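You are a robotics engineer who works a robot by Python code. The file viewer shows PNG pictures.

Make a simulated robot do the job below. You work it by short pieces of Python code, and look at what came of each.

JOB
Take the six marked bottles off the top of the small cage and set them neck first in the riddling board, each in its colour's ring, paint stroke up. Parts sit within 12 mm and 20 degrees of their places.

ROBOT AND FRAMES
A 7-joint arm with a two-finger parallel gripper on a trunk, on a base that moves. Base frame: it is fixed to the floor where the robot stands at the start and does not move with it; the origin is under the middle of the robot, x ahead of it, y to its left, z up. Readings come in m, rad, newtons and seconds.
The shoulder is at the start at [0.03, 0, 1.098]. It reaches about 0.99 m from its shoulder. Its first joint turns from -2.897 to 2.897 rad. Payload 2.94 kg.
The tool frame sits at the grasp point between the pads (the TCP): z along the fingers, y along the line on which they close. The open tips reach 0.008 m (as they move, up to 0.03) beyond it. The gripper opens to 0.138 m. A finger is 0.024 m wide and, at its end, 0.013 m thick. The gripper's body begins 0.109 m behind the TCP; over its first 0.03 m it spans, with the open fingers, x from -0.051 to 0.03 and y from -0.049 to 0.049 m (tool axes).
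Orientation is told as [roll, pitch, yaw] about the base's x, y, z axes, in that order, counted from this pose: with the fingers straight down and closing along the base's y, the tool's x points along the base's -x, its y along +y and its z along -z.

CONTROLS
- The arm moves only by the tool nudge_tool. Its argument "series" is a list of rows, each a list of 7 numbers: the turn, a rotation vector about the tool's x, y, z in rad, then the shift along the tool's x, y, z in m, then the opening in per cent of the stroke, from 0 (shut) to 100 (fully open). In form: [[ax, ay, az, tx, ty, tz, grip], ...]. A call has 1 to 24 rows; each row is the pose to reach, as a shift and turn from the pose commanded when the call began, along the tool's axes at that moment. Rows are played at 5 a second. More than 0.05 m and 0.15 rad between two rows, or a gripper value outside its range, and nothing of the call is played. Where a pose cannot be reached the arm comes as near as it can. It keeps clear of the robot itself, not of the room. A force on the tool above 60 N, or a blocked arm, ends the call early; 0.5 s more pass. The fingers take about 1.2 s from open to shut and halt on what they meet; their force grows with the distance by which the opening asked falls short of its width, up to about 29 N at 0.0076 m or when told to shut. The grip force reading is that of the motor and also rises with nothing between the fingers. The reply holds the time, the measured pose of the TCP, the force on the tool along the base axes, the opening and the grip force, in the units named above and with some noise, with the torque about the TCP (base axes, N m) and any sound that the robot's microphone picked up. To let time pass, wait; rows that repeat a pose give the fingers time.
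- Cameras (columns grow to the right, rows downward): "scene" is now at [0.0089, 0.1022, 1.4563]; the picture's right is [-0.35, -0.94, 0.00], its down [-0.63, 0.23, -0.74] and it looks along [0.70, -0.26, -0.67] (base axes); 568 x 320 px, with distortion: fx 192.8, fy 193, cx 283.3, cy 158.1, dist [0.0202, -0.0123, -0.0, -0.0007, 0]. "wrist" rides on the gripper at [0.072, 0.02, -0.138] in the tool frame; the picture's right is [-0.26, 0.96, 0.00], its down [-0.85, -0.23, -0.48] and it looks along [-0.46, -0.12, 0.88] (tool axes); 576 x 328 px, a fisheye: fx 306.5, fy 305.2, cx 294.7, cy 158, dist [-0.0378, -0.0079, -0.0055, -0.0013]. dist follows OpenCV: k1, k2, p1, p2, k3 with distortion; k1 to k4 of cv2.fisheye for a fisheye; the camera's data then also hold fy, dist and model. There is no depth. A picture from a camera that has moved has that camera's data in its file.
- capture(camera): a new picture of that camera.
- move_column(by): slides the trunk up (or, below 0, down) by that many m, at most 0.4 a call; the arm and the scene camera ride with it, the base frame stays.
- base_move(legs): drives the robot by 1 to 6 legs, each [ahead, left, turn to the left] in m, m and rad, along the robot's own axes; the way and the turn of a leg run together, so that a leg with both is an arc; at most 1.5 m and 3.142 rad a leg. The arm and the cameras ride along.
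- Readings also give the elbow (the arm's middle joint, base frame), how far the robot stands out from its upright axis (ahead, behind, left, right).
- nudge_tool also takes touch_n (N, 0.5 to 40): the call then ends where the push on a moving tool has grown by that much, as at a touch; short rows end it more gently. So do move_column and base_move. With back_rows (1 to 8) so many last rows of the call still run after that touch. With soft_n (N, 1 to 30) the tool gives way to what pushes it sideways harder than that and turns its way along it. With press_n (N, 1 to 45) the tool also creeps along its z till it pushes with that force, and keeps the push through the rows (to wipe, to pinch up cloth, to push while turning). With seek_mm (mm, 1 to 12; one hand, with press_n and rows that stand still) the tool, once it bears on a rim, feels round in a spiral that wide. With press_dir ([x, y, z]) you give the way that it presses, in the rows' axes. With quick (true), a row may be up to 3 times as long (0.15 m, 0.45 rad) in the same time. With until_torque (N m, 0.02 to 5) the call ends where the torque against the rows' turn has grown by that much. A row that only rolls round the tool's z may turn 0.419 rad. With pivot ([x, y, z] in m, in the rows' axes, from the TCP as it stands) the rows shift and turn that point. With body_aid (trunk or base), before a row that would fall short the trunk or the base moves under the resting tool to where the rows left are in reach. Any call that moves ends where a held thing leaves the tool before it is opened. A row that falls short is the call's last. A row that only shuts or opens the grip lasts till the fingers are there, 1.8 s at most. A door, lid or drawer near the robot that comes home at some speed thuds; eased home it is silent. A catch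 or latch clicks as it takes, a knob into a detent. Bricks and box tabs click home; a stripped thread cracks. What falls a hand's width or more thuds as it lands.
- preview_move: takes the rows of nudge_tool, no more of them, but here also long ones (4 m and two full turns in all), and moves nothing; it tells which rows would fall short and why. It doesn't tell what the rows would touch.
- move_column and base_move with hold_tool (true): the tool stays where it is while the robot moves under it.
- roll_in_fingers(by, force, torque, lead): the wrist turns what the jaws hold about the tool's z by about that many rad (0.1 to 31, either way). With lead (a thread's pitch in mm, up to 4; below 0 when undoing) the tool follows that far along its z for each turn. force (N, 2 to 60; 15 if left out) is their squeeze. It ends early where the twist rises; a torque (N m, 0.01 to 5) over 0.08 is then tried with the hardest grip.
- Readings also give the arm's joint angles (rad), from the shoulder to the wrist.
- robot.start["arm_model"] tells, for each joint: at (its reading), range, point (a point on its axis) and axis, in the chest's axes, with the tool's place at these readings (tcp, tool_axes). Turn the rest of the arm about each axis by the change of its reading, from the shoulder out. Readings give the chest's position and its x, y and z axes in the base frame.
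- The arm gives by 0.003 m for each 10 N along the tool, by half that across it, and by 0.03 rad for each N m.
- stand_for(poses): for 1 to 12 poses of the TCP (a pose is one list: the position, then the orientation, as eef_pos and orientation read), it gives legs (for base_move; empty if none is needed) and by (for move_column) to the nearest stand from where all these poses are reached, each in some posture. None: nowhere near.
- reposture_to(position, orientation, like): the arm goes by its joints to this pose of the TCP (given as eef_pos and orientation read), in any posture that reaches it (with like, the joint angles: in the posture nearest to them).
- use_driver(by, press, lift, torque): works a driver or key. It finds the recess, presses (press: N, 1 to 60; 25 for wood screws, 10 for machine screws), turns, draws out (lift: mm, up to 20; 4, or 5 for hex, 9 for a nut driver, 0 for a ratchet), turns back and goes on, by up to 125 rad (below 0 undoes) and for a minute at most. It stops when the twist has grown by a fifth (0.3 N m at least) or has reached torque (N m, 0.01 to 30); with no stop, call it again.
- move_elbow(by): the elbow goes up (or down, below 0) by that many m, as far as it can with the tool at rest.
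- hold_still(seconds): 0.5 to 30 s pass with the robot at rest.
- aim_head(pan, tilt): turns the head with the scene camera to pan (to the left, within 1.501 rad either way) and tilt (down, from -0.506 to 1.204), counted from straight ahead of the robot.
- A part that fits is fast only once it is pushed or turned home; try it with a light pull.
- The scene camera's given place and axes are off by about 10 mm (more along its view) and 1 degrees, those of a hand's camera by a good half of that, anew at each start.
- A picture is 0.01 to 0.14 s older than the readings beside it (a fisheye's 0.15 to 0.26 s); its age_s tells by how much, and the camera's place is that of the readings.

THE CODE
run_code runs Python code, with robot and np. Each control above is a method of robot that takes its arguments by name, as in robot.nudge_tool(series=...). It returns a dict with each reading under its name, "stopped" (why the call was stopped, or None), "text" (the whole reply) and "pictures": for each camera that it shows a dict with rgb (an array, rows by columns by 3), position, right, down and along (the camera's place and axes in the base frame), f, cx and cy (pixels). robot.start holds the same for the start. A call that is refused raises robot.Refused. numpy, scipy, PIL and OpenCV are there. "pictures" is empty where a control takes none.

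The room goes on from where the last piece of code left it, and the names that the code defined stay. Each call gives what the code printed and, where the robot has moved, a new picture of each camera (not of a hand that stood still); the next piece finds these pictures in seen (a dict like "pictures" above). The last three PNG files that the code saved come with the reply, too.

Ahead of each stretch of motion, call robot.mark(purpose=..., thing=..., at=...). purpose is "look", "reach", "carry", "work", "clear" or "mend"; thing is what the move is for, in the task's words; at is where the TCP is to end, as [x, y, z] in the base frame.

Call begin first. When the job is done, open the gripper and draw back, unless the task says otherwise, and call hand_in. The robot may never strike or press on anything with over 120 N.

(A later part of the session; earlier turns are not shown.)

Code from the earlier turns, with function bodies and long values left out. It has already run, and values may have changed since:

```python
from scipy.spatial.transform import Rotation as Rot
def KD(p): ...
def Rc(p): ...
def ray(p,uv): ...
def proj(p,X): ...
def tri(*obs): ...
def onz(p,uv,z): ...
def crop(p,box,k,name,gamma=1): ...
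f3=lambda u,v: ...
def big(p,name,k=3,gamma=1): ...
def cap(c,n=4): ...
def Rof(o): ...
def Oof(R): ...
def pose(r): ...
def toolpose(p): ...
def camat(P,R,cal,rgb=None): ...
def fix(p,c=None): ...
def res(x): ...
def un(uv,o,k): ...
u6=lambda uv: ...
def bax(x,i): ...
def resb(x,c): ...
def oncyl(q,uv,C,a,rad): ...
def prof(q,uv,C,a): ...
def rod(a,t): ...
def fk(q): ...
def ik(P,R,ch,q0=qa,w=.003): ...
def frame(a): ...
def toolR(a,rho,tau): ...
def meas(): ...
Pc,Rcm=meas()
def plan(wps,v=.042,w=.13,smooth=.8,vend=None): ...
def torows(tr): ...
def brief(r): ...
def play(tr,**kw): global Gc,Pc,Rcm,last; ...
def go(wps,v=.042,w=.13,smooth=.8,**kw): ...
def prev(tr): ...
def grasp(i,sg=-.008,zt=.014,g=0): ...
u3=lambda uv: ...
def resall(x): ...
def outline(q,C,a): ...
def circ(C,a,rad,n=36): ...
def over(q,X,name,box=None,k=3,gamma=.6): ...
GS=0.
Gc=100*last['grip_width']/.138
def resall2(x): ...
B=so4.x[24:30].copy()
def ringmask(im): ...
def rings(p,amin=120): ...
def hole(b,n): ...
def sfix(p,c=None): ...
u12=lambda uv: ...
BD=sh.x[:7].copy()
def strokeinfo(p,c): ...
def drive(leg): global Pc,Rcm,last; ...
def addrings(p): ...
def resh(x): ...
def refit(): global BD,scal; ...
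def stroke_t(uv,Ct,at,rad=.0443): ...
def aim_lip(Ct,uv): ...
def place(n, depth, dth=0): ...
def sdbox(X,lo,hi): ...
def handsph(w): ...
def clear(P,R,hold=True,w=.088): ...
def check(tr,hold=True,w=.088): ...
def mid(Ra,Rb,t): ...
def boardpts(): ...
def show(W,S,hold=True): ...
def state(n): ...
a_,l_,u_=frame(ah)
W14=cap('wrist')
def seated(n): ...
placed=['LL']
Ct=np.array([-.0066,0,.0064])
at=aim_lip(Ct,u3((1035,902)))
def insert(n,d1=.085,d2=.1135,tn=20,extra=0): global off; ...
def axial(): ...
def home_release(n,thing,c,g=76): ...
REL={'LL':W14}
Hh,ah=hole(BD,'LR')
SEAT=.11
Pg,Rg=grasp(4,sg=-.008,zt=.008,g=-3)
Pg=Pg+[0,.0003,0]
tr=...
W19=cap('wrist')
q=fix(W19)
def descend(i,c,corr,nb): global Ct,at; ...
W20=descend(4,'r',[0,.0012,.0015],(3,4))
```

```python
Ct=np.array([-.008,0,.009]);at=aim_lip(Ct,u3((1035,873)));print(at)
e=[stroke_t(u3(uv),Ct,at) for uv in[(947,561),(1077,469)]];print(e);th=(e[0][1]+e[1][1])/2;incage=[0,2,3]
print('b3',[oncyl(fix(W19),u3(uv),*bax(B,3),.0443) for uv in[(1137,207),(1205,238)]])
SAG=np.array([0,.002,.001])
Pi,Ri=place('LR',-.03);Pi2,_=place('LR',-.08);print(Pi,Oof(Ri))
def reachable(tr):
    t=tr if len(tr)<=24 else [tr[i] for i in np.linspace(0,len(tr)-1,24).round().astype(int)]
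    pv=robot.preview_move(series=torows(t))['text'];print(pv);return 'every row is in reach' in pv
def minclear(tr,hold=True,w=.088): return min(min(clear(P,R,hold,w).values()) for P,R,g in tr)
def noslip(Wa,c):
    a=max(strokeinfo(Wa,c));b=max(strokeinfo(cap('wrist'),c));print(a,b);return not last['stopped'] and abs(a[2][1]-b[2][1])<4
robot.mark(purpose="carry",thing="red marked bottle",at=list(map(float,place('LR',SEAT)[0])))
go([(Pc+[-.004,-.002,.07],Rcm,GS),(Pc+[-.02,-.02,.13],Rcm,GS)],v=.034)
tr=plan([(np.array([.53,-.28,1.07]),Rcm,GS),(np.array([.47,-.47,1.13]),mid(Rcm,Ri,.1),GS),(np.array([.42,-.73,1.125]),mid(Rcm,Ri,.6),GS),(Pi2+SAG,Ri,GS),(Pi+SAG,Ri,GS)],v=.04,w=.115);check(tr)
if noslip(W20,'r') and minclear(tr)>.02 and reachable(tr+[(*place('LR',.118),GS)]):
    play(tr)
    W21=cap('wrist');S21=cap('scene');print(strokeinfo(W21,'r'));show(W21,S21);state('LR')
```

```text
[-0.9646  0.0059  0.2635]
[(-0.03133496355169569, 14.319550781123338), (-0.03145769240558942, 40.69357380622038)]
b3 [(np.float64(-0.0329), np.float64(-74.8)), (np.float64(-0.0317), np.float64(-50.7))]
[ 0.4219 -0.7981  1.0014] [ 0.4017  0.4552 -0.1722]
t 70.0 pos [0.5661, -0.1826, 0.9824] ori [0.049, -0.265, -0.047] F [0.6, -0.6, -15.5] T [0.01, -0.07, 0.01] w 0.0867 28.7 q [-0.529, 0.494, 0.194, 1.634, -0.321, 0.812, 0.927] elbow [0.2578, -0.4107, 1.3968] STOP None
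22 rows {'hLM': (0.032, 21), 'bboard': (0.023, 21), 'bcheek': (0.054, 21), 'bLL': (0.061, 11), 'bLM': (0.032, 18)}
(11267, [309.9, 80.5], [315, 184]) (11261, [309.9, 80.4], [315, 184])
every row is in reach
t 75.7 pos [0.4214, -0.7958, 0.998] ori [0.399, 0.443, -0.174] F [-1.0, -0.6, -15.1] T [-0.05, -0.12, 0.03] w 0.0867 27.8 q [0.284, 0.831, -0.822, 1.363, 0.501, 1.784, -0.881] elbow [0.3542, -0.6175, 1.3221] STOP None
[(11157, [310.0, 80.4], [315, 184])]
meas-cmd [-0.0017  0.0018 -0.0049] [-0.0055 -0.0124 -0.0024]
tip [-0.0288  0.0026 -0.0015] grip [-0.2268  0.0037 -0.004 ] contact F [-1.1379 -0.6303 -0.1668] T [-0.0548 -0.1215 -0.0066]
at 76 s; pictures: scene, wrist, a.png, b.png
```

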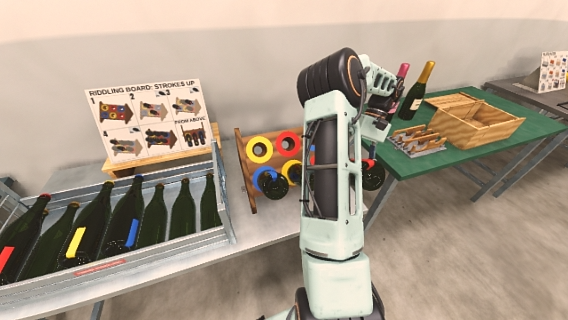

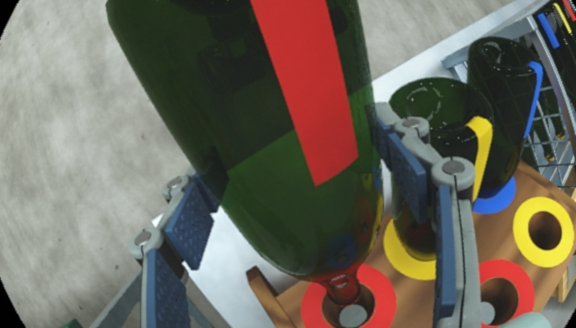

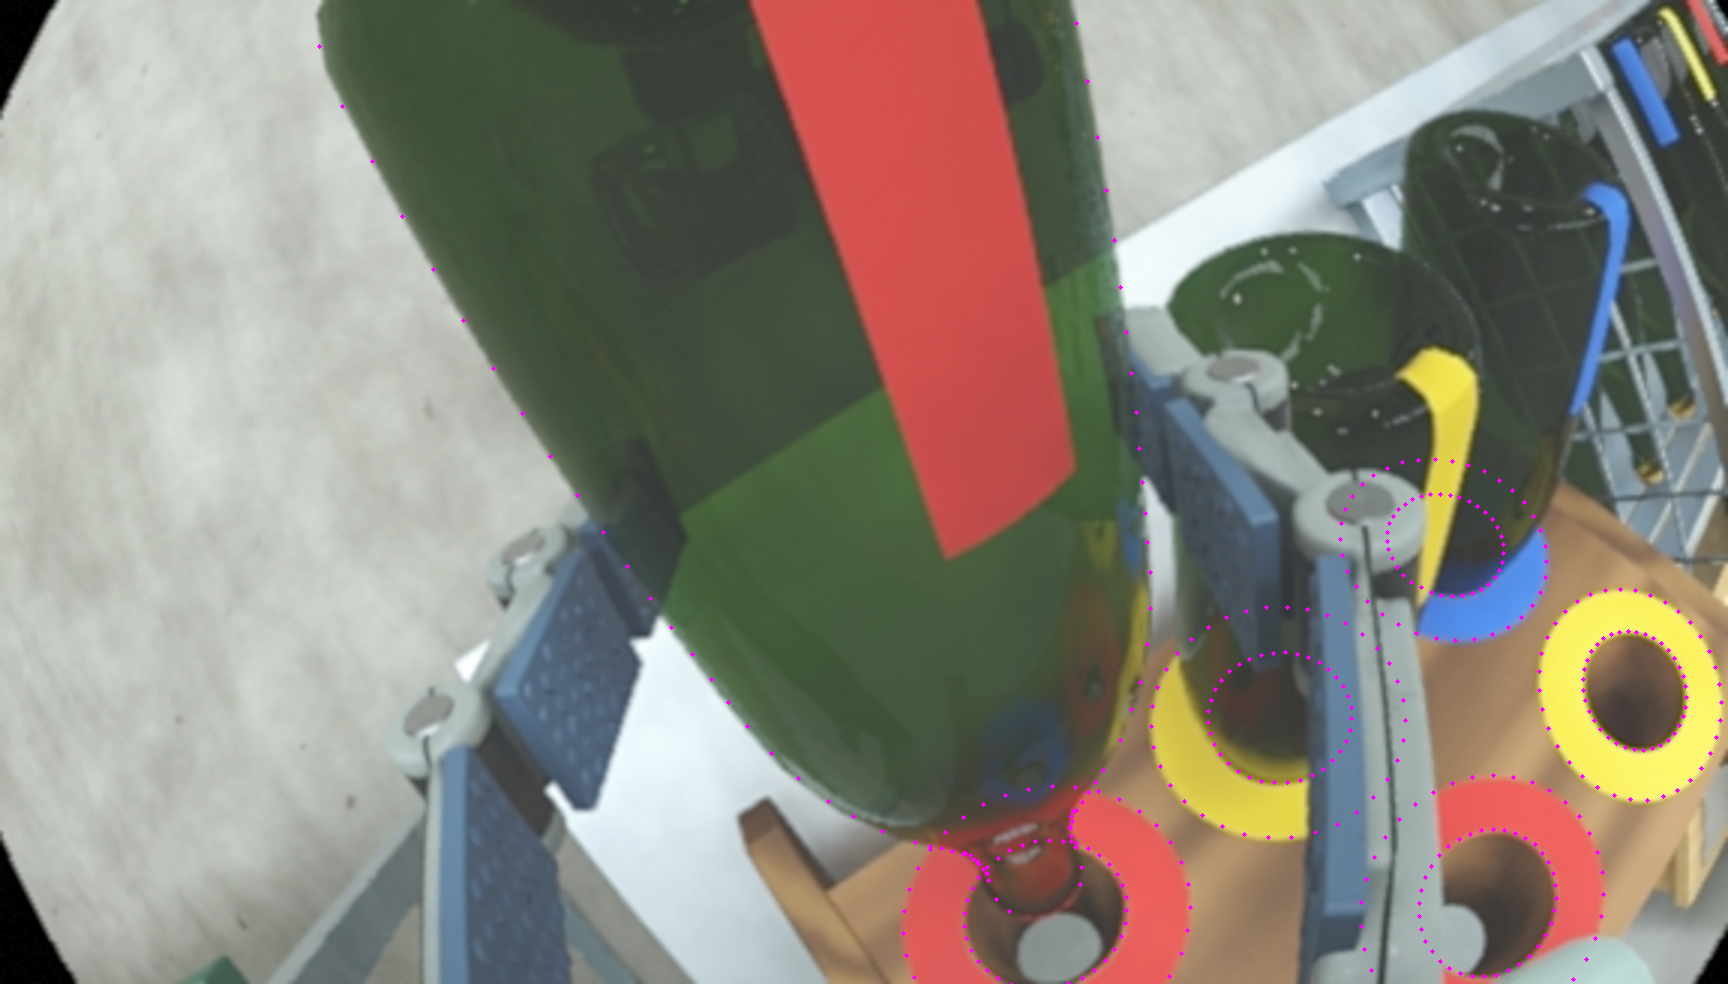

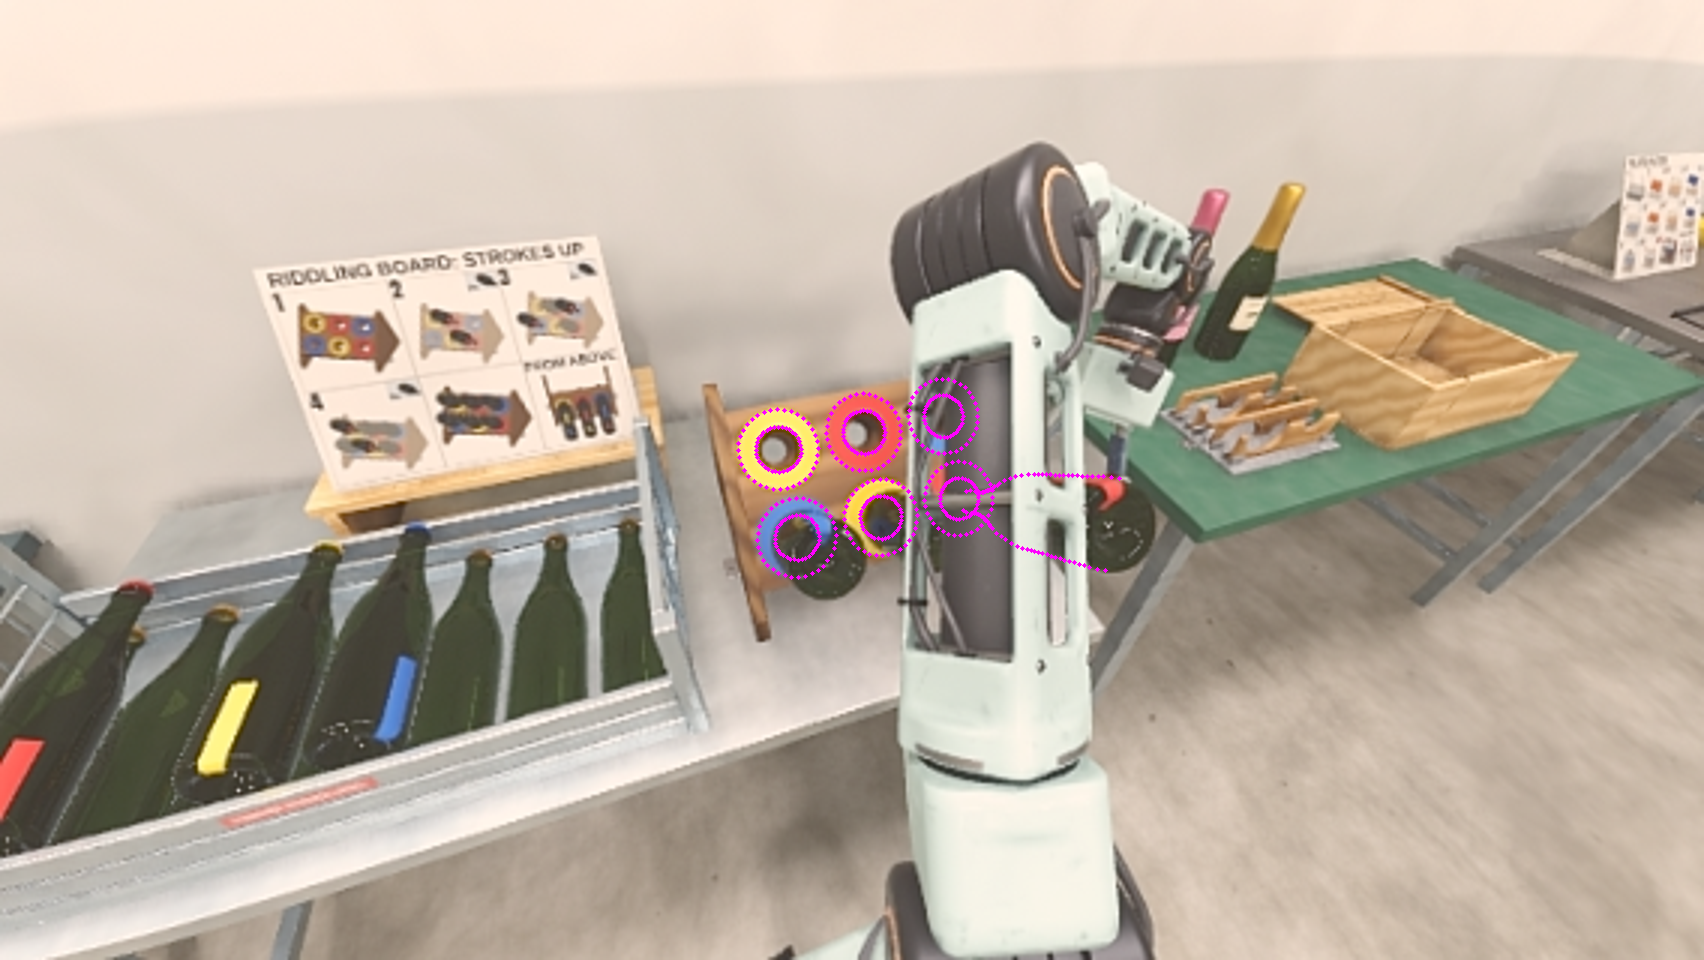

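```python
def insert(n,d1=.085,d2=.1165,tn=22,extra=0):
    global off
    Pm,Rm=meas();k=Ct+.13*at;off=(Pc+Rcm@k)-(Pm+Rm@k)+extra;P1_,R1_=place(n,d1);P2_,_=place(n,d2)
    Rn=Rot.from_rotvec(.8*Rot.from_matrix(Rcm@Rm.T).as_rotvec()).as_matrix()@R1_;off=off+R1_@k-Rn@k;R1_=Rn
    t1=plan([(P1_+off+(place(n,.015)[0]-P1_),R1_,GS),(P1_+off,R1_,GS)],v=.018)
    if not reachable(t1+[(P2_+off,R1_,GS)]):return False
    r=play(t1)
    if r['stopped']:return False
    N=int(np.ceil((d2-d1)/.005));play([(P1_+off+(P2_-P1_)*(i+1)/N,R1_,GS) for i in range(N)],touch_n=tn)
    state(n);Pm,Rm=meas();return (Pm+Rm@(Ct+.198*at)-hole(BD,n)[0])@ah>.106
if insert('LR'): home_release('LR',"red marked bottle",'r',74)
```

```text
every row is in reach
t 78.5 pos [0.5087, -0.8034, 0.9299] ori [0.401, 0.457, -0.174] F [0.5, -0.3, -15.8] T [-0.04, -0.14, 0.02] w 0.0867 28.2 q [0.365, 1.103, -0.728, 0.983, 0.648, 1.859, -0.716] elbow [0.3928, -0.6515, 1.2378] STOP None
t 80.4 pos [0.534, -0.8035, 0.9109] ori [0.405, 0.462, -0.17] F [-4.1, 1.4, -16.8] T [-0.04, -0.12, 0.12] w 0.0867 28.3 q [0.4, 1.189, -0.695, 0.836, 0.679, 1.892, -0.649] elbow [0.4002, -0.6681, 1.2078] STOP None
tip [0.1129 0.001  0.001 ] grip [-0.0851  0.0002  0.0024] contact F [-2.4781  1.2739 -3.4952] T [-0.1047 -0.1212  0.069 ]
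t 80.9 pos [0.5339, -0.8035, 0.9106] ori [0.405, 0.459, -0.168] F [-7.6, 3.2, -8.9] T [0.0, -0.11, 0.1] w 0.0867 27.7 q [0.401, 1.194, -0.693, 0.829, 0.681, 1.892, -0.648] elbow [0.3981, -0.6691, 1.206] STOP None
tip [ 0.1143 -0.0008  0.0016] grip [-0.0837 -0.0012  0.0023] contact F [-10.2641   2.966    0.3016] T [-0.0614 -0.1099  0.079 ]
t 83.5 pos [0.5341, -0.804, 0.9088] ori [0.405, 0.459, -0.168] F [0.1, 0.0, -0.5] T [0.03, -0.01, 0.0] w 0.1019 0.0 q [0.403, 1.194, -0.689, 0.829, 0.679, 1.89, -0.648] elbow [0.398, -0.6688, 1.2043] STOP None
[(11270, [308.7, 81.2], [315, 186])]
at 84 s; pictures: scene, wrist, a.png
```

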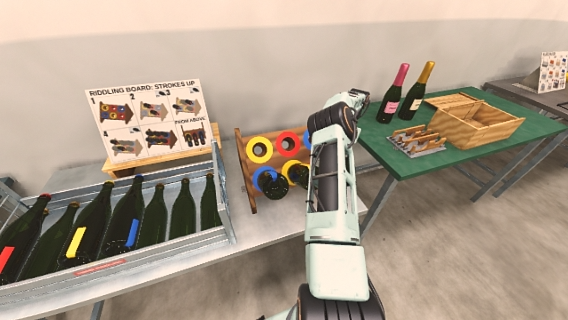

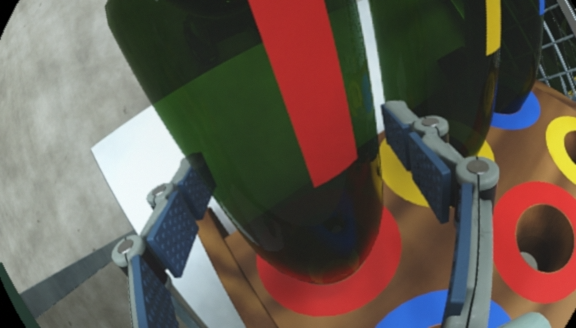

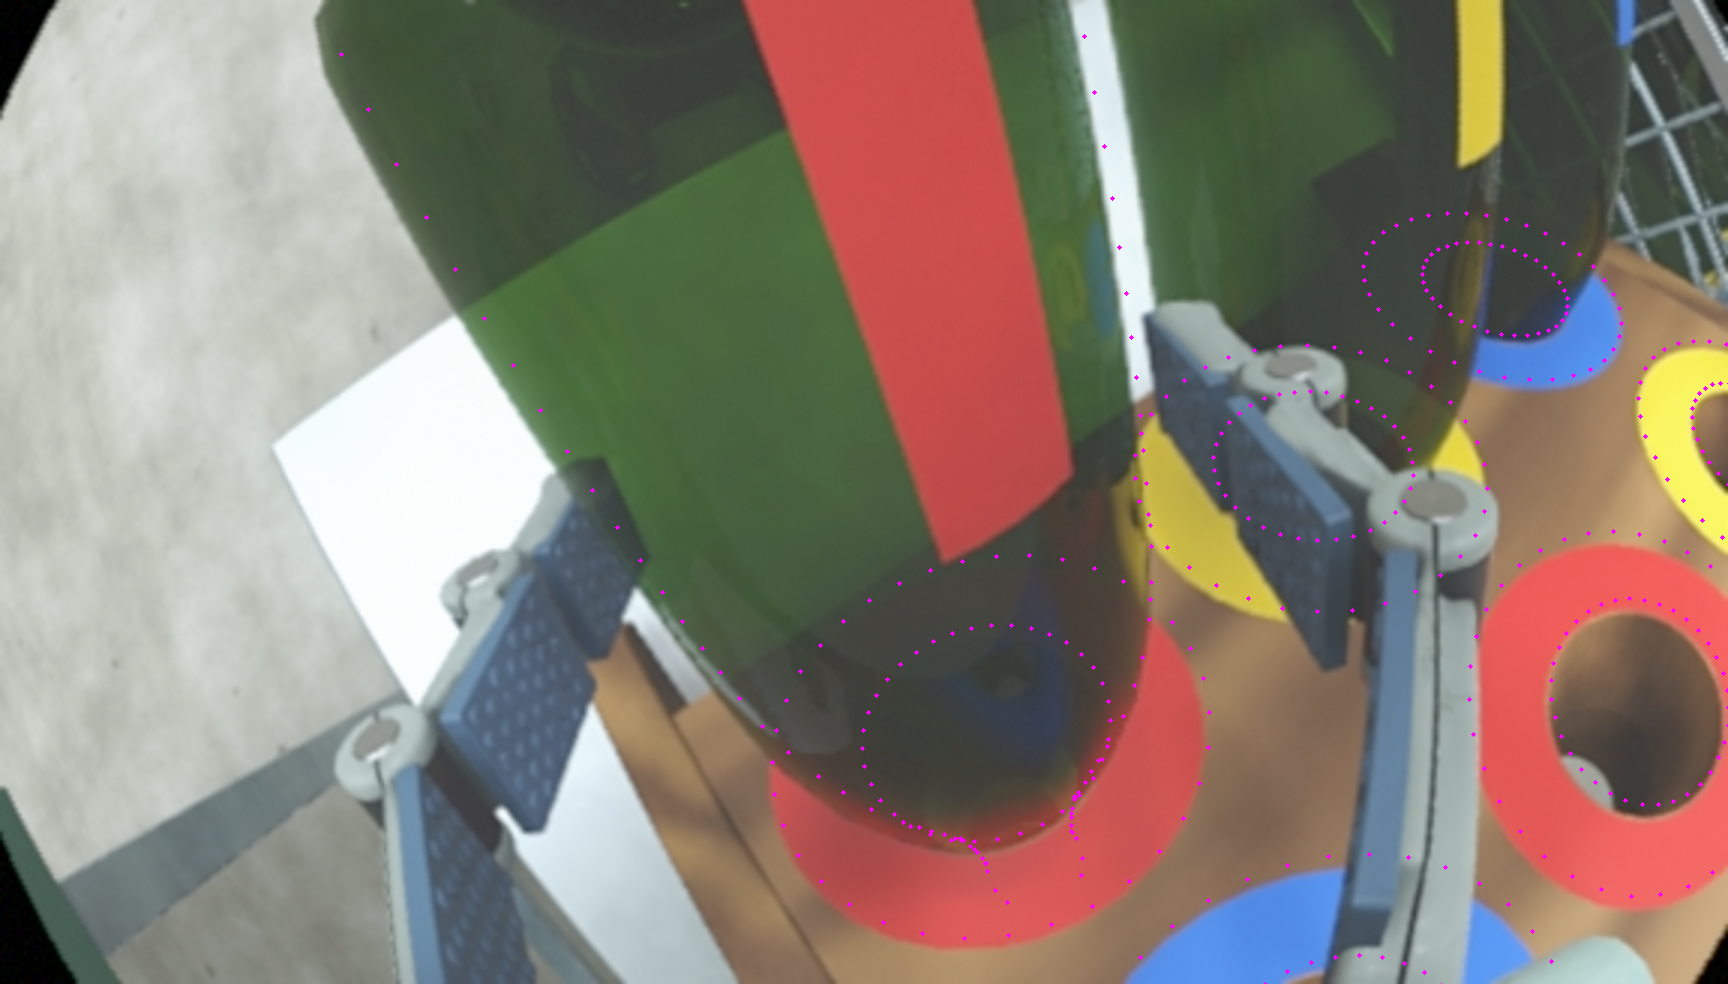

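```python
TAU=12
Pg,Rg=grasp(3,sg=-.008,zt=.007,g=-3.5);Pg=Pg+[0,.001,.001]
tr=plan([(Pc-Rcm[:,2]*.11,Rcm,74),(np.array([.565,-.75,1.09]),mid(Rcm,Rg,.3),72),(np.array([.55,-.5,1.09]),mid(Rcm,Rg,.7),65.5),(np.array([.56,-.16,1.03]),mid(Rcm,Rg,.98),65.5),(Pg-Rg[:,2]*.12,Rg,65.5),(Pg-Rg[:,2]*.066,Rg,65.5)],v=.046,w=.13);check(tr,False,.102)
robot.mark(purpose="reach",thing="blue marked bottle",at=list(map(float,Pg)))
if len(tr)<=24 and minclear(tr[2:],False,.102)>.02 and reachable(tr):
    play(tr)
    W22=cap('wrist');q=fix(W22);over(q,np.concatenate([outline(q,*bax(B,i)) for i in (2,3)]),'a.png');print(meas()[0]-Pc,np.array(last['eef_pos'])-Pc)
```

```text
24 rows {'hcheek': (0.049, 0), 'hLM': (0.035, 0), 'hLR': (0.008, 0), 'hc': (0.027, 23)}
would fall short: row 3, 4 (row 3: joint 6 at its end (1 is at the shoulder); short by 0.037 m and 0.0 rad; another posture of the arm reaches the last pose; with body_aid the robot looks for a place from which the rows are in reach)
at 84 s; pictures: scene, wrist
```

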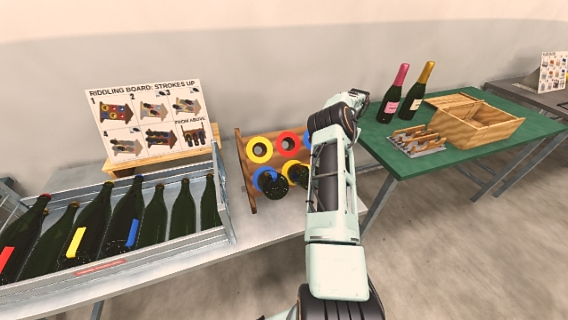

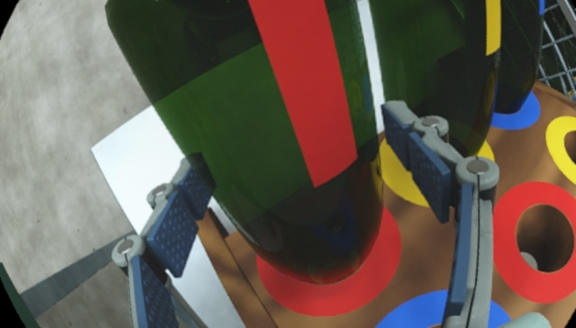

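```python
Rr=Rcm@Rot.from_rotvec([0,-.25,0]).as_matrix();print(Oof(Rr))
tr=plan([(Pc-Rcm[:,2]*.105-ah*.03,Rr,74),(np.array([.55,-.75,1.085]),mid(Rr,Rg,.35),72),(np.array([.55,-.5,1.09]),mid(Rr,Rg,.7),65.5),(np.array([.56,-.16,1.03]),mid(Rr,Rg,.98),65.5),(Pg-Rg[:,2]*.12,Rg,65.5),(Pg-Rg[:,2]*.066,Rg,65.5)],v=.046,w=.13);check(tr,False,.102)
print([round(float(clear(P,R,False,.102)['hLR']),3) for P,R,g in tr[:8]])
if len(tr)<=24 and minclear(tr[2:],False,.102)>.02 and reachable(tr):
    play(tr)
    W22=cap('wrist');q=fix(W22);over(q,np.concatenate([outline(q,*bax(B,i)) for i in (2,3)]),'a.png');print(meas()[0]-Pc,np.array(last['eef_pos'])-Pc)
    P3,R3=toolpose(W22);print((bax(B,3)[0]-P3)@R3,R3.T@bax(B,3)[1])
```

```text
[ 0.37    0.2341 -0.2693]
24 rows {'hcheek': (0.057, 0), 'hLM': (0.034, 0), 'hLR': (0.008, 0), 'hc': (0.027, 23)}
[0.008, 0.018, 0.037, 0.046, 0.048, 0.057, 0.071, 0.093]
every row is in reach
t 88.7 pos [0.5774, -0.061, 0.9159] ori [0.056, -0.212, -0.045] F [1.3, -0.4, 0.7] T [-0.01, 0.03, 0.02] w 0.0903 0.1 q [-1.098, 0.895, -0.543, 1.223, 0.375, 0.937, 0.616] elbow [0.2413, -0.2564, 1.298] STOP None
[ 0.0021  0.0004 -0.0024] [ 0.0022  0.0001 -0.0039]
[-0.0059 -0.0008  0.0728] [-0.9775  0.0029  0.2108]
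at 89 s; pictures: scene, wrist, a.png
```

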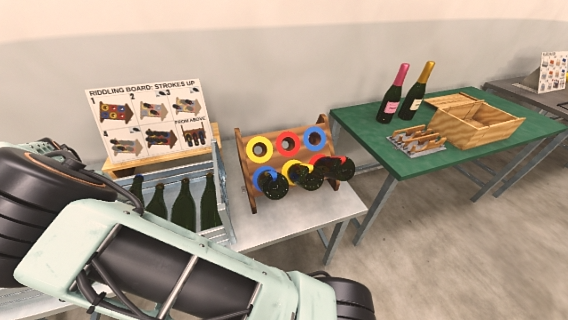

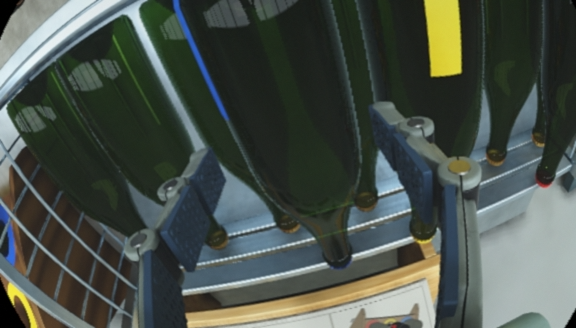

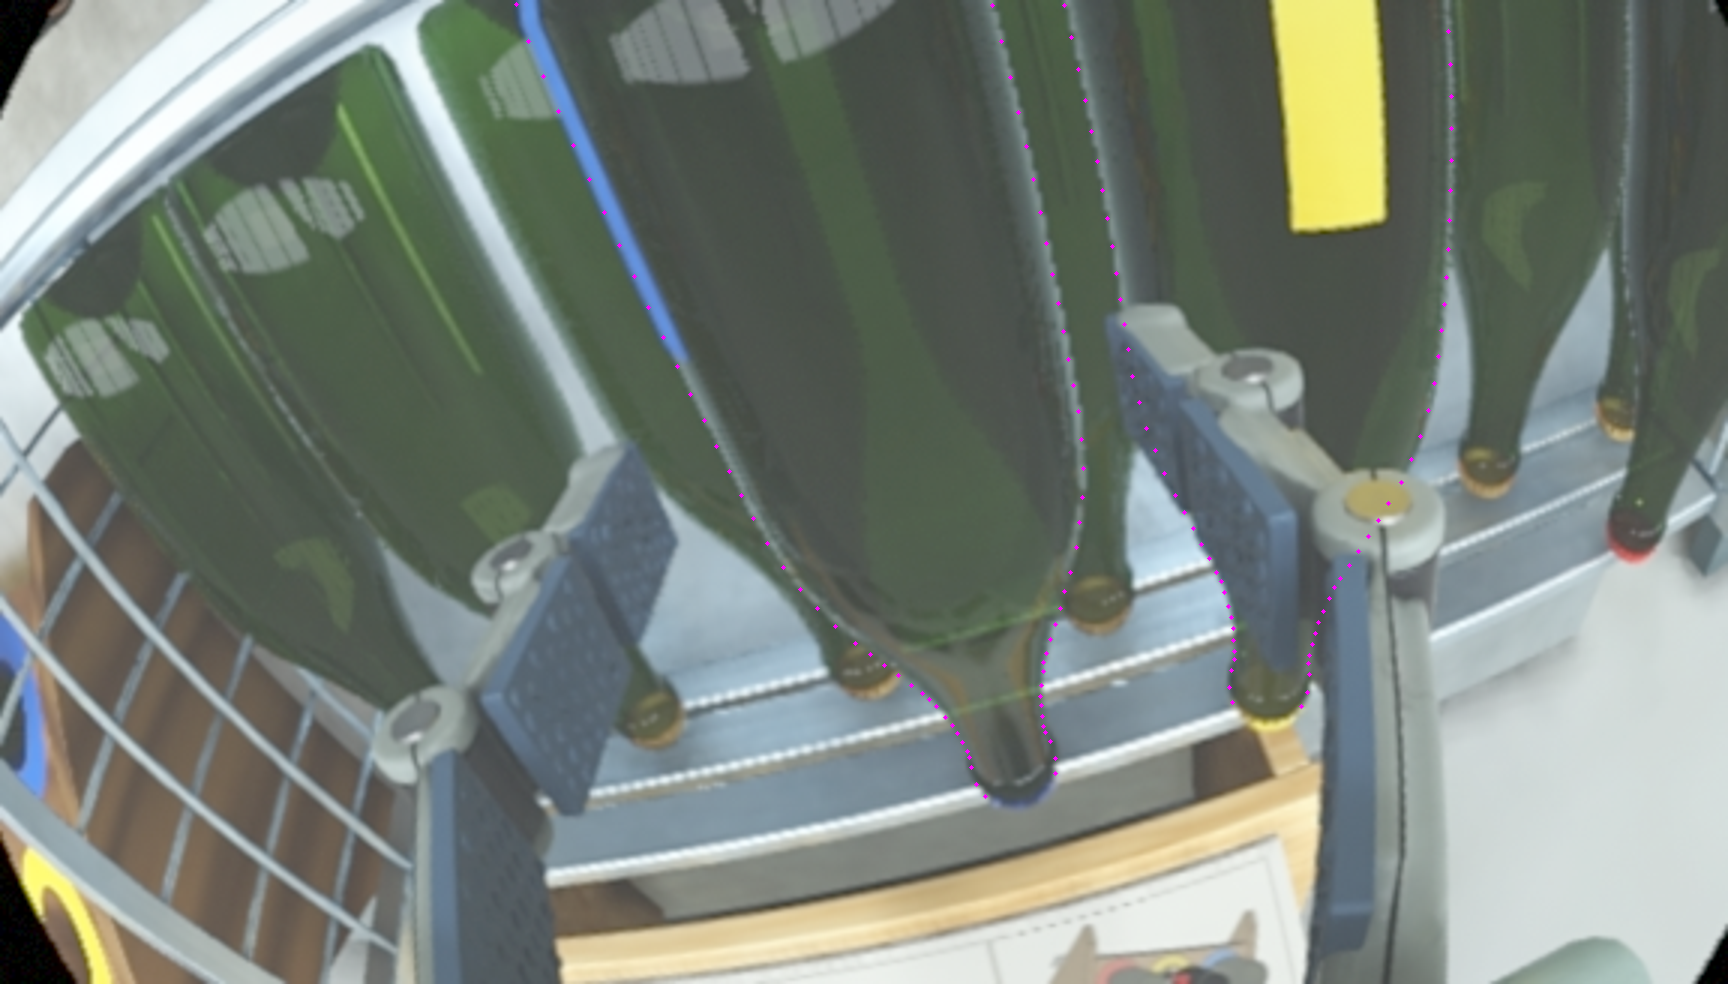

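```python
S22=cap('scene')
W23=descend(3,'b',[-.001,-.0004,-.001],(2,3))
```

```text
t 91.8 pos [0.5895, -0.0578, 0.852] ori [0.057, -0.213, -0.045] F [0.2, -1.8, 0.8] T [0.08, -0.01, -0.02] w 0.0903 0.1 q [-1.056, 1.005, -0.499, 1.197, 0.401, 0.843, 0.604] elbow [0.2616, -0.2435, 1.266] STOP None
t 92.9 pos [0.5893, -0.0583, 0.8524] ori [0.061, -0.212, -0.046] F [-1.4, -3.1, 2.1] T [0.0, 0.0, 0.02] w 0.0863 28.6 q [-1.054, 1.004, -0.497, 1.199, 0.401, 0.841, 0.602] elbow [0.2614, -0.2439, 1.2658] STOP None
[-0.0074 -0.0013  0.007 ] [-0.9773  0.0029  0.2118] [(619, [147.4, 89.4], [199, 181])]
at 93 s; pictures: scene, wrist, a.png
```

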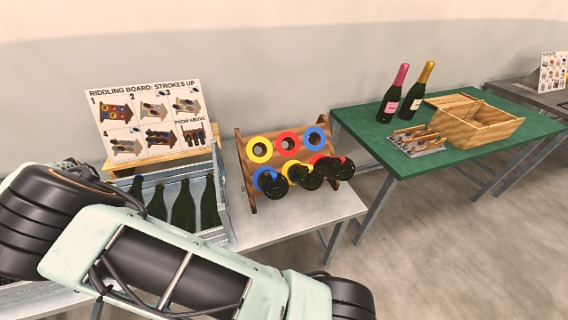

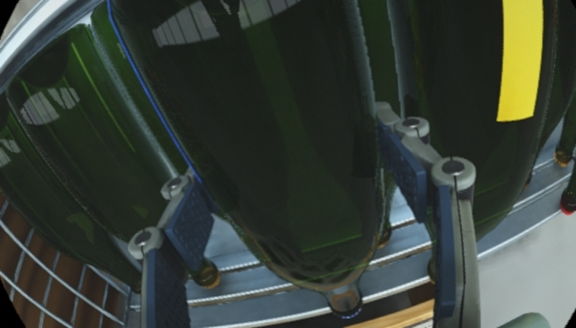

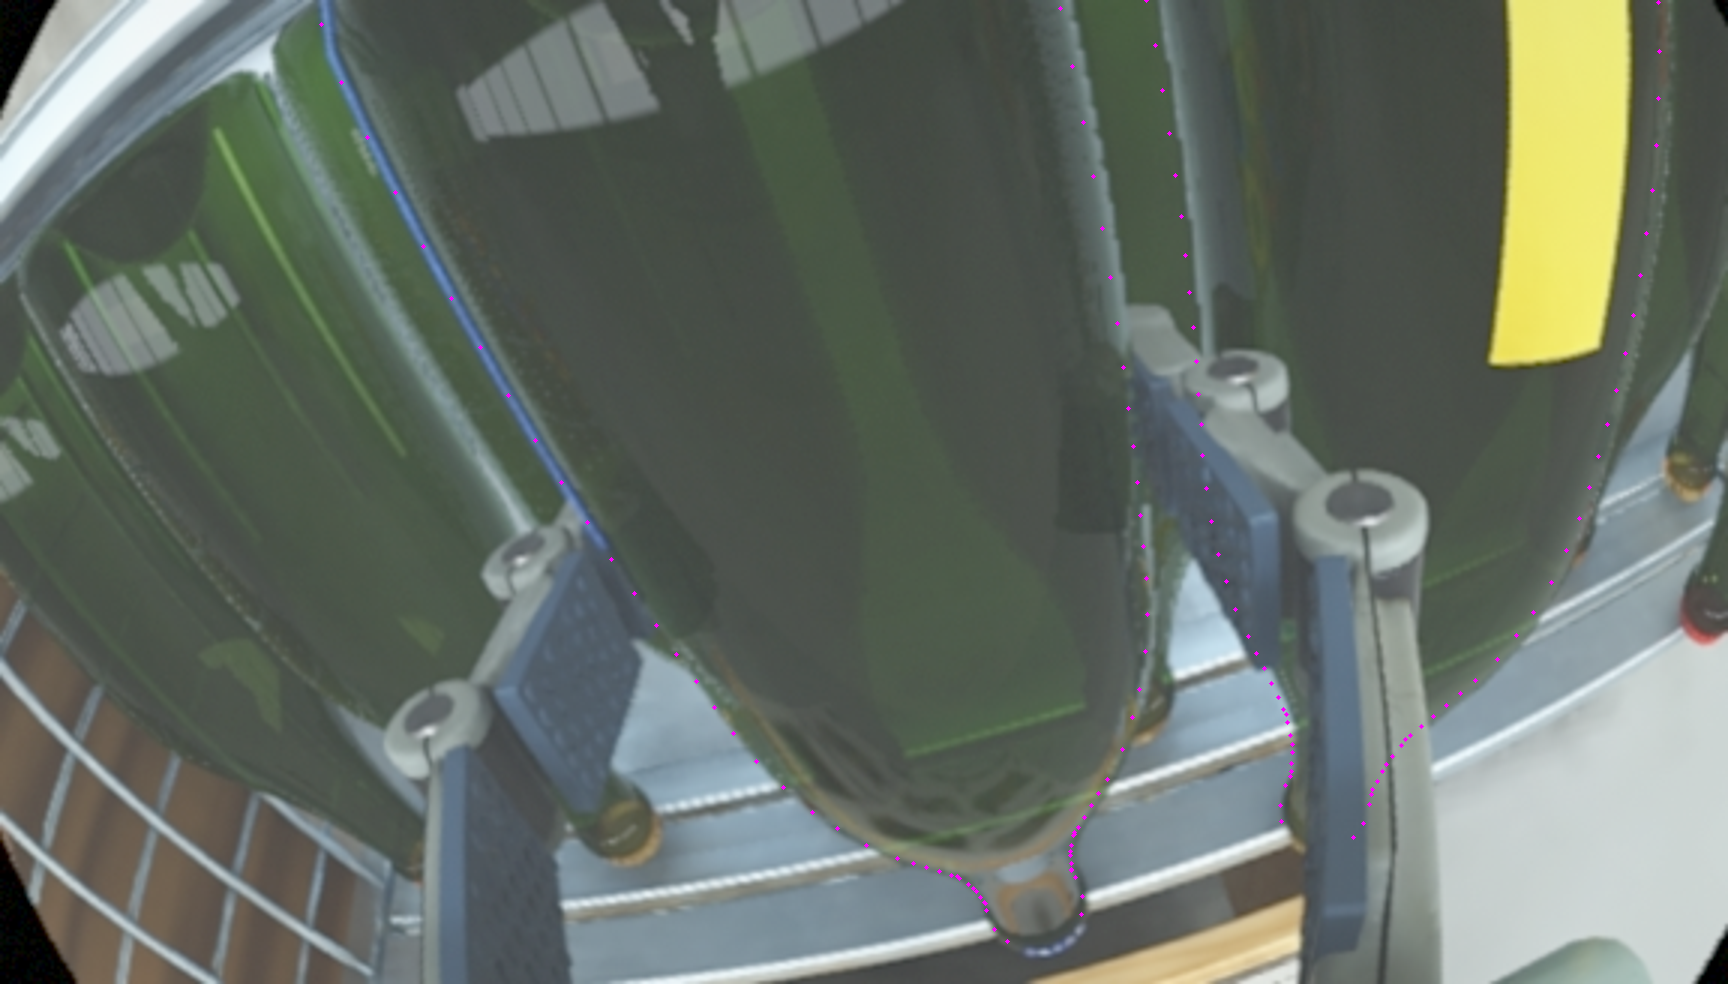

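```python
Ct=np.array([-.0074,0,.0063]);at=aim_lip(Ct,u3((1037,904)));print(at)
print(stroke_t(u3((606,543)),Ct,at),oncyl(fix(W22),u3((688,359)),*bax(B,3),.0443));th=-60.5;incage=[0,2]
SAG=np.array([0,.001,.004])
Pi,Ri=place('UR',-.03);Pi2,_=place('UR',-.075);print(Pi,Oof(Ri))
lift=[(Pc+[-.004,-.002,.07],Rcm,GS),(Pc+[-.02,-.02,.13],Rcm,GS)]
rest=[(np.array([.54,-.22,1.07]),Rcm,GS),(np.array([.49,-.45,1.14]),mid(Rcm,Ri,.15),GS),(np.array([.46,-.70,1.15]),mid(Rcm,Ri,.8),GS),(Pi2+SAG,Ri,GS),(Pi+SAG,Ri,GS)]
tr=plan(lift+rest,v=.04,w=.115);check(tr[4:]);check([(*place('UR',.115),GS)],False,.104)
if minclear(tr[5:])>.02 and reachable(tr+[(*place('UR',.118),GS)]):
    robot.mark(purpose="carry",thing="blue marked bottle",at=list(map(float,place('UR',SEAT)[0])))
    go(lift,v=.034)
    tr=plan(rest,v=.041,w=.12);check(tr)
    if noslip(W23,'b') and len(tr)<=24:
        play(tr)
        W24=cap('wrist');S24=cap('scene');print(strokeinfo(W24,'b'));show(W24,S24);state('UR')
```

```text
[-0.9771  0.0002  0.2127]
(-0.03255025357618301, -49.39578214664729) (np.float64(-0.0331), np.float64(-50.5))
[ 0.5008 -0.7936  1.0936] [-0.9233  0.576   0.1919]
23 rows {'hLR': (0.037, 22), 'bboard': (0.025, 22), 'bcheek': (0.053, 22), 'bLR': (0.042, 22)}
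1 rows {'hboard': (0.064, 0), 'hcheek': (0.058, 0), 'hLM': (0.052, 0), 'hLR': (0.02, 0)}
every row is in reach
t 95.3 pos [0.5667, -0.0787, 0.9816] ori [0.059, -0.212, -0.045] F [-0.5, 0.0, -15.1] T [0.02, -0.08, -0.01] w 0.0863 27.9 q [-1.127, 0.766, -0.583, 1.269, 0.34, 1.014, 0.609] elbow [0.2224, -0.2797, 1.3365] STOP None
23 rows {'hLR': (0.037, 22), 'bboard': (0.025, 22), 'bcheek': (0.053, 22), 'bLR': (0.042, 22)}
(619, [147.4, 89.4], [199, 181]) (640, [147.9, 90.4], [201, 183])
t 101.0 pos [0.4982, -0.7931, 1.0965] ori [-0.928, 0.572, 0.189] F [-0.7, -0.1, -15.9] T [0.04, -0.06, 0.0] w 0.0863 28.6 q [-0.649, 0.543, -0.969, 1.871, -0.723, 1.028, -0.302] elbow [0.2676, -0.4123, 1.3968] STOP None
[(442, [134.2, 65.2], [167, 126])]
meas-cmd [-0.0011  0.002  -0.0013] [-0.0018 -0.0038 -0.0021]
tip [-0.0327  0.0025  0.0021] grip [-0.2307  0.003   0.0013] contact F [-0.4073 -0.1214 -0.5995] T [ 0.0321 -0.0587  0.0268]
at 101 s; pictures: scene, wrist, a.png, b.png
```

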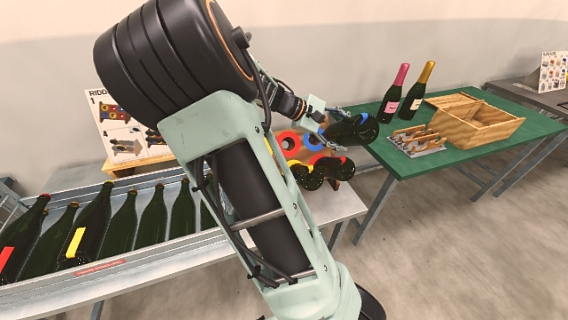

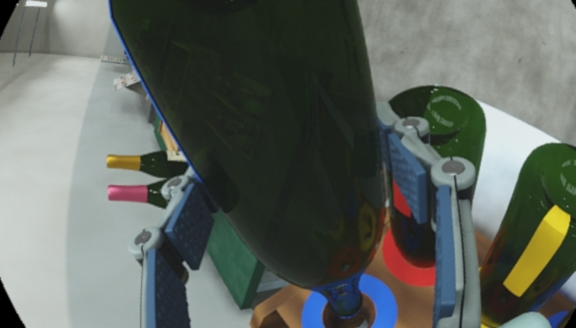

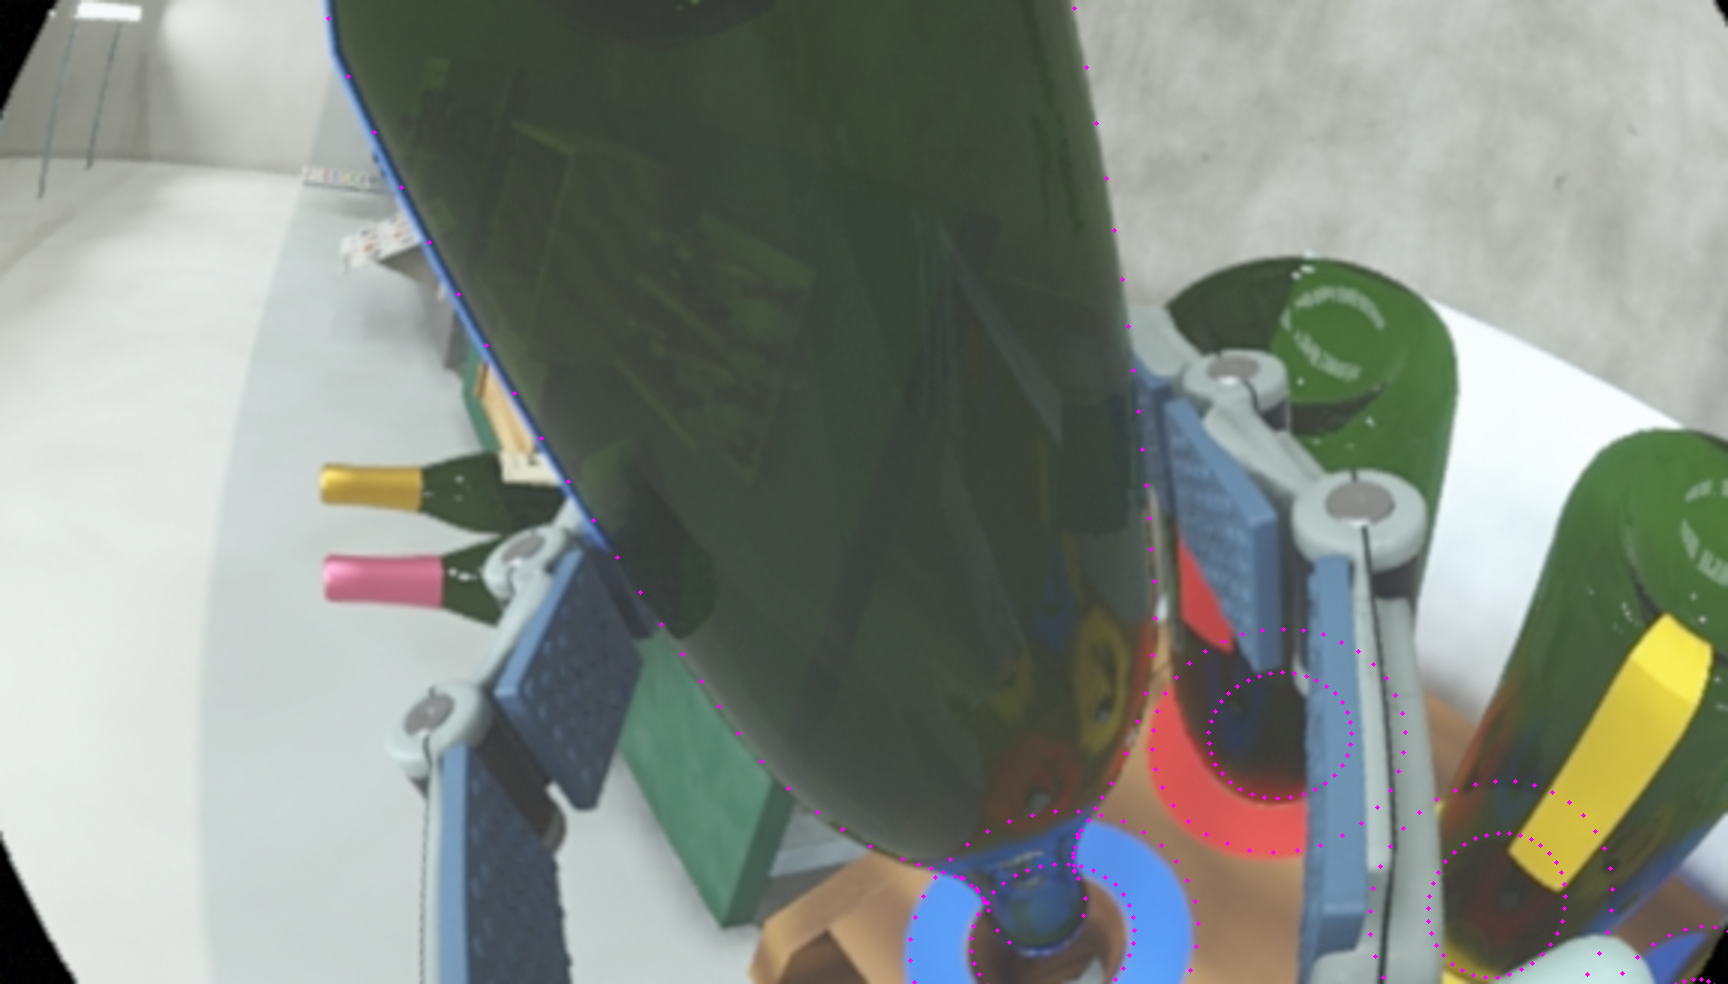

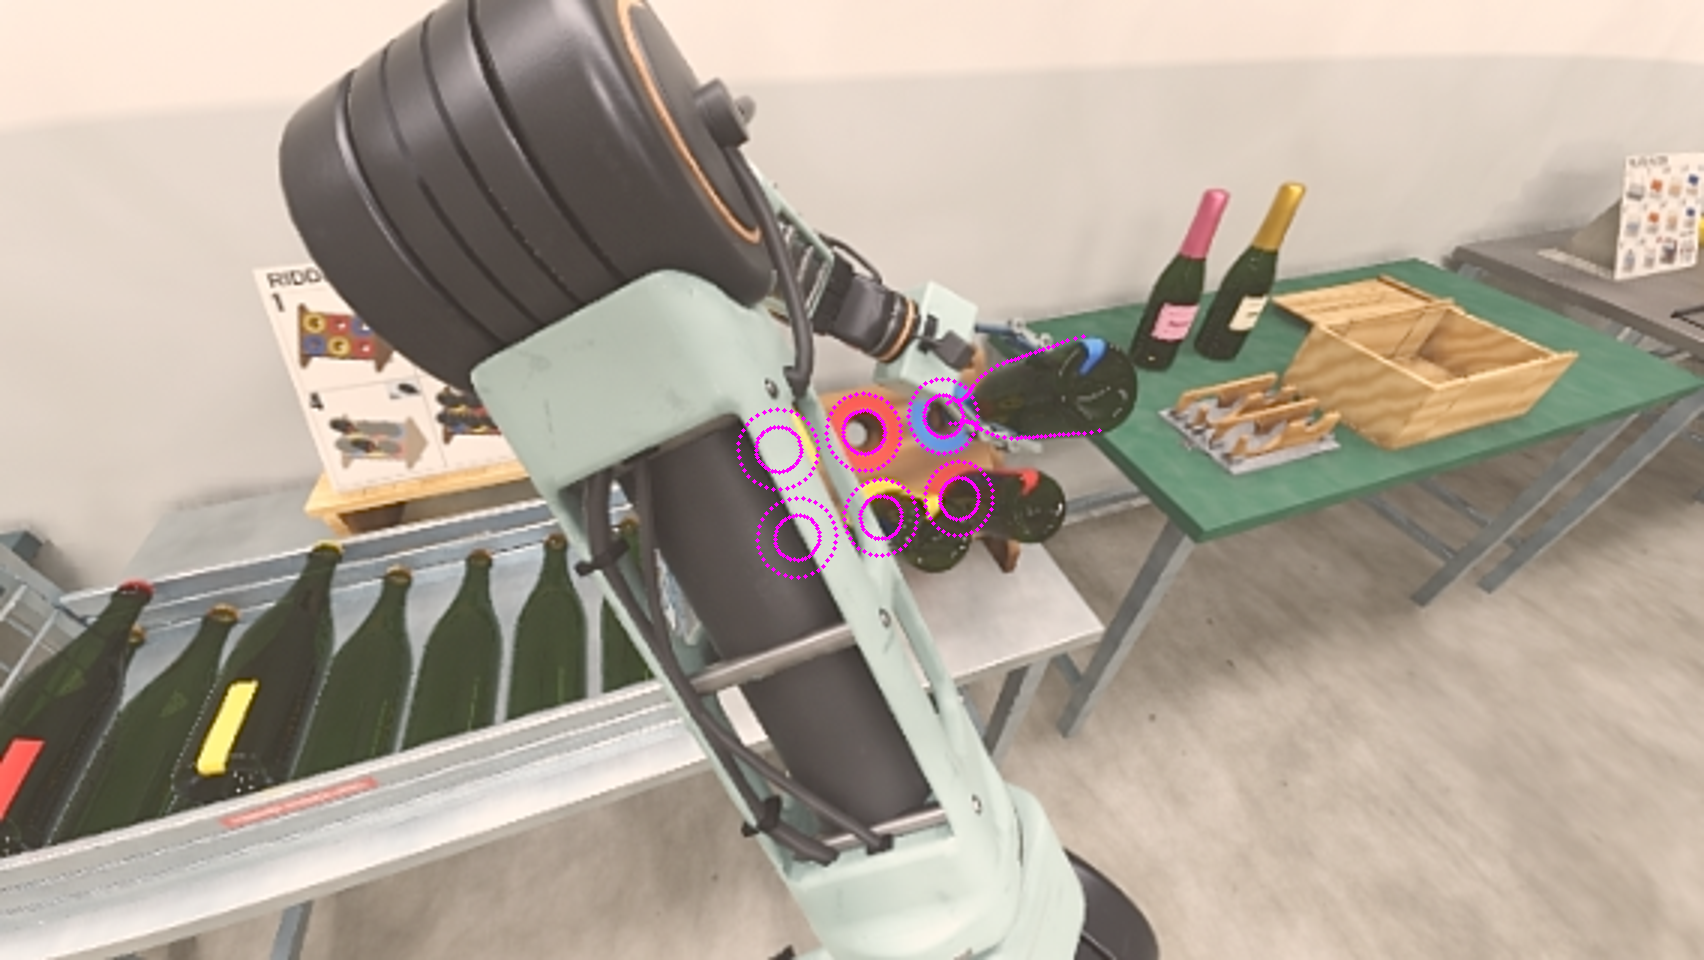

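```python
if insert('UR',d2=.1175,extra=u_*.0005): home_release('UR',"blue marked bottle",'b',74)
```

```text
every row is in reach
t 103.3 pos [0.5872, -0.7991, 1.0219] ori [-0.923, 0.574, 0.193] F [-0.3, 0.8, -15.5] T [0.06, -0.1, 0.0] w 0.0863 28.1 q [-0.429, 0.84, -0.799, 1.576, -0.572, 1.011, -0.326] elbow [0.3581, -0.4158, 1.3168] STOP None
t 105.0 pos [0.612, -0.799, 1.0026] ori [-0.927, 0.575, 0.188] F [-3.6, -0.7, -9.7] T [0.01, -0.08, -0.02] w 0.0863 28.0 q [-0.382, 0.916, -0.764, 1.475, -0.543, 1.033, -0.332] elbow [0.3783, -0.4238, 1.2991] STOP None
tip [ 0.113  -0.0014  0.0007] grip [-0.085  -0.0011  0.0005] contact F [-6.5882 -0.8098  2.3217] T [ 0.0224 -0.0797 -0.0074]
t 105.6 pos [0.612, -0.7989, 1.0025] ori [-0.927, 0.575, 0.188] F [-3.8, 1.2, -3.0] T [0.17, -0.08, -0.04] w 0.0863 28.1 q [-0.38, 0.918, -0.763, 1.471, -0.543, 1.035, -0.332] elbow [0.38, -0.4245, 1.296] STOP None
tip [ 0.113  -0.0014  0.0008] grip [-0.085  -0.001   0.0006] contact F [-11.0739   1.0832   7.3051] T [ 0.1581 -0.0748  0.0796]
t 108.3 pos [0.6111, -0.8004, 1.0015] ori [-0.924, 0.574, 0.187] F [0.3, 0.9, -0.6] T [0.0, 0.0, -0.02] w 0.1021 0.1 q [-0.379, 0.918, -0.761, 1.471, -0.541, 1.035, -0.333] elbow [0.3784, -0.4257, 1.2971] STOP None
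[(343, [126.7, 51.5], [150, 99])]
at 108 s; pictures: scene, wrist, a.png
```

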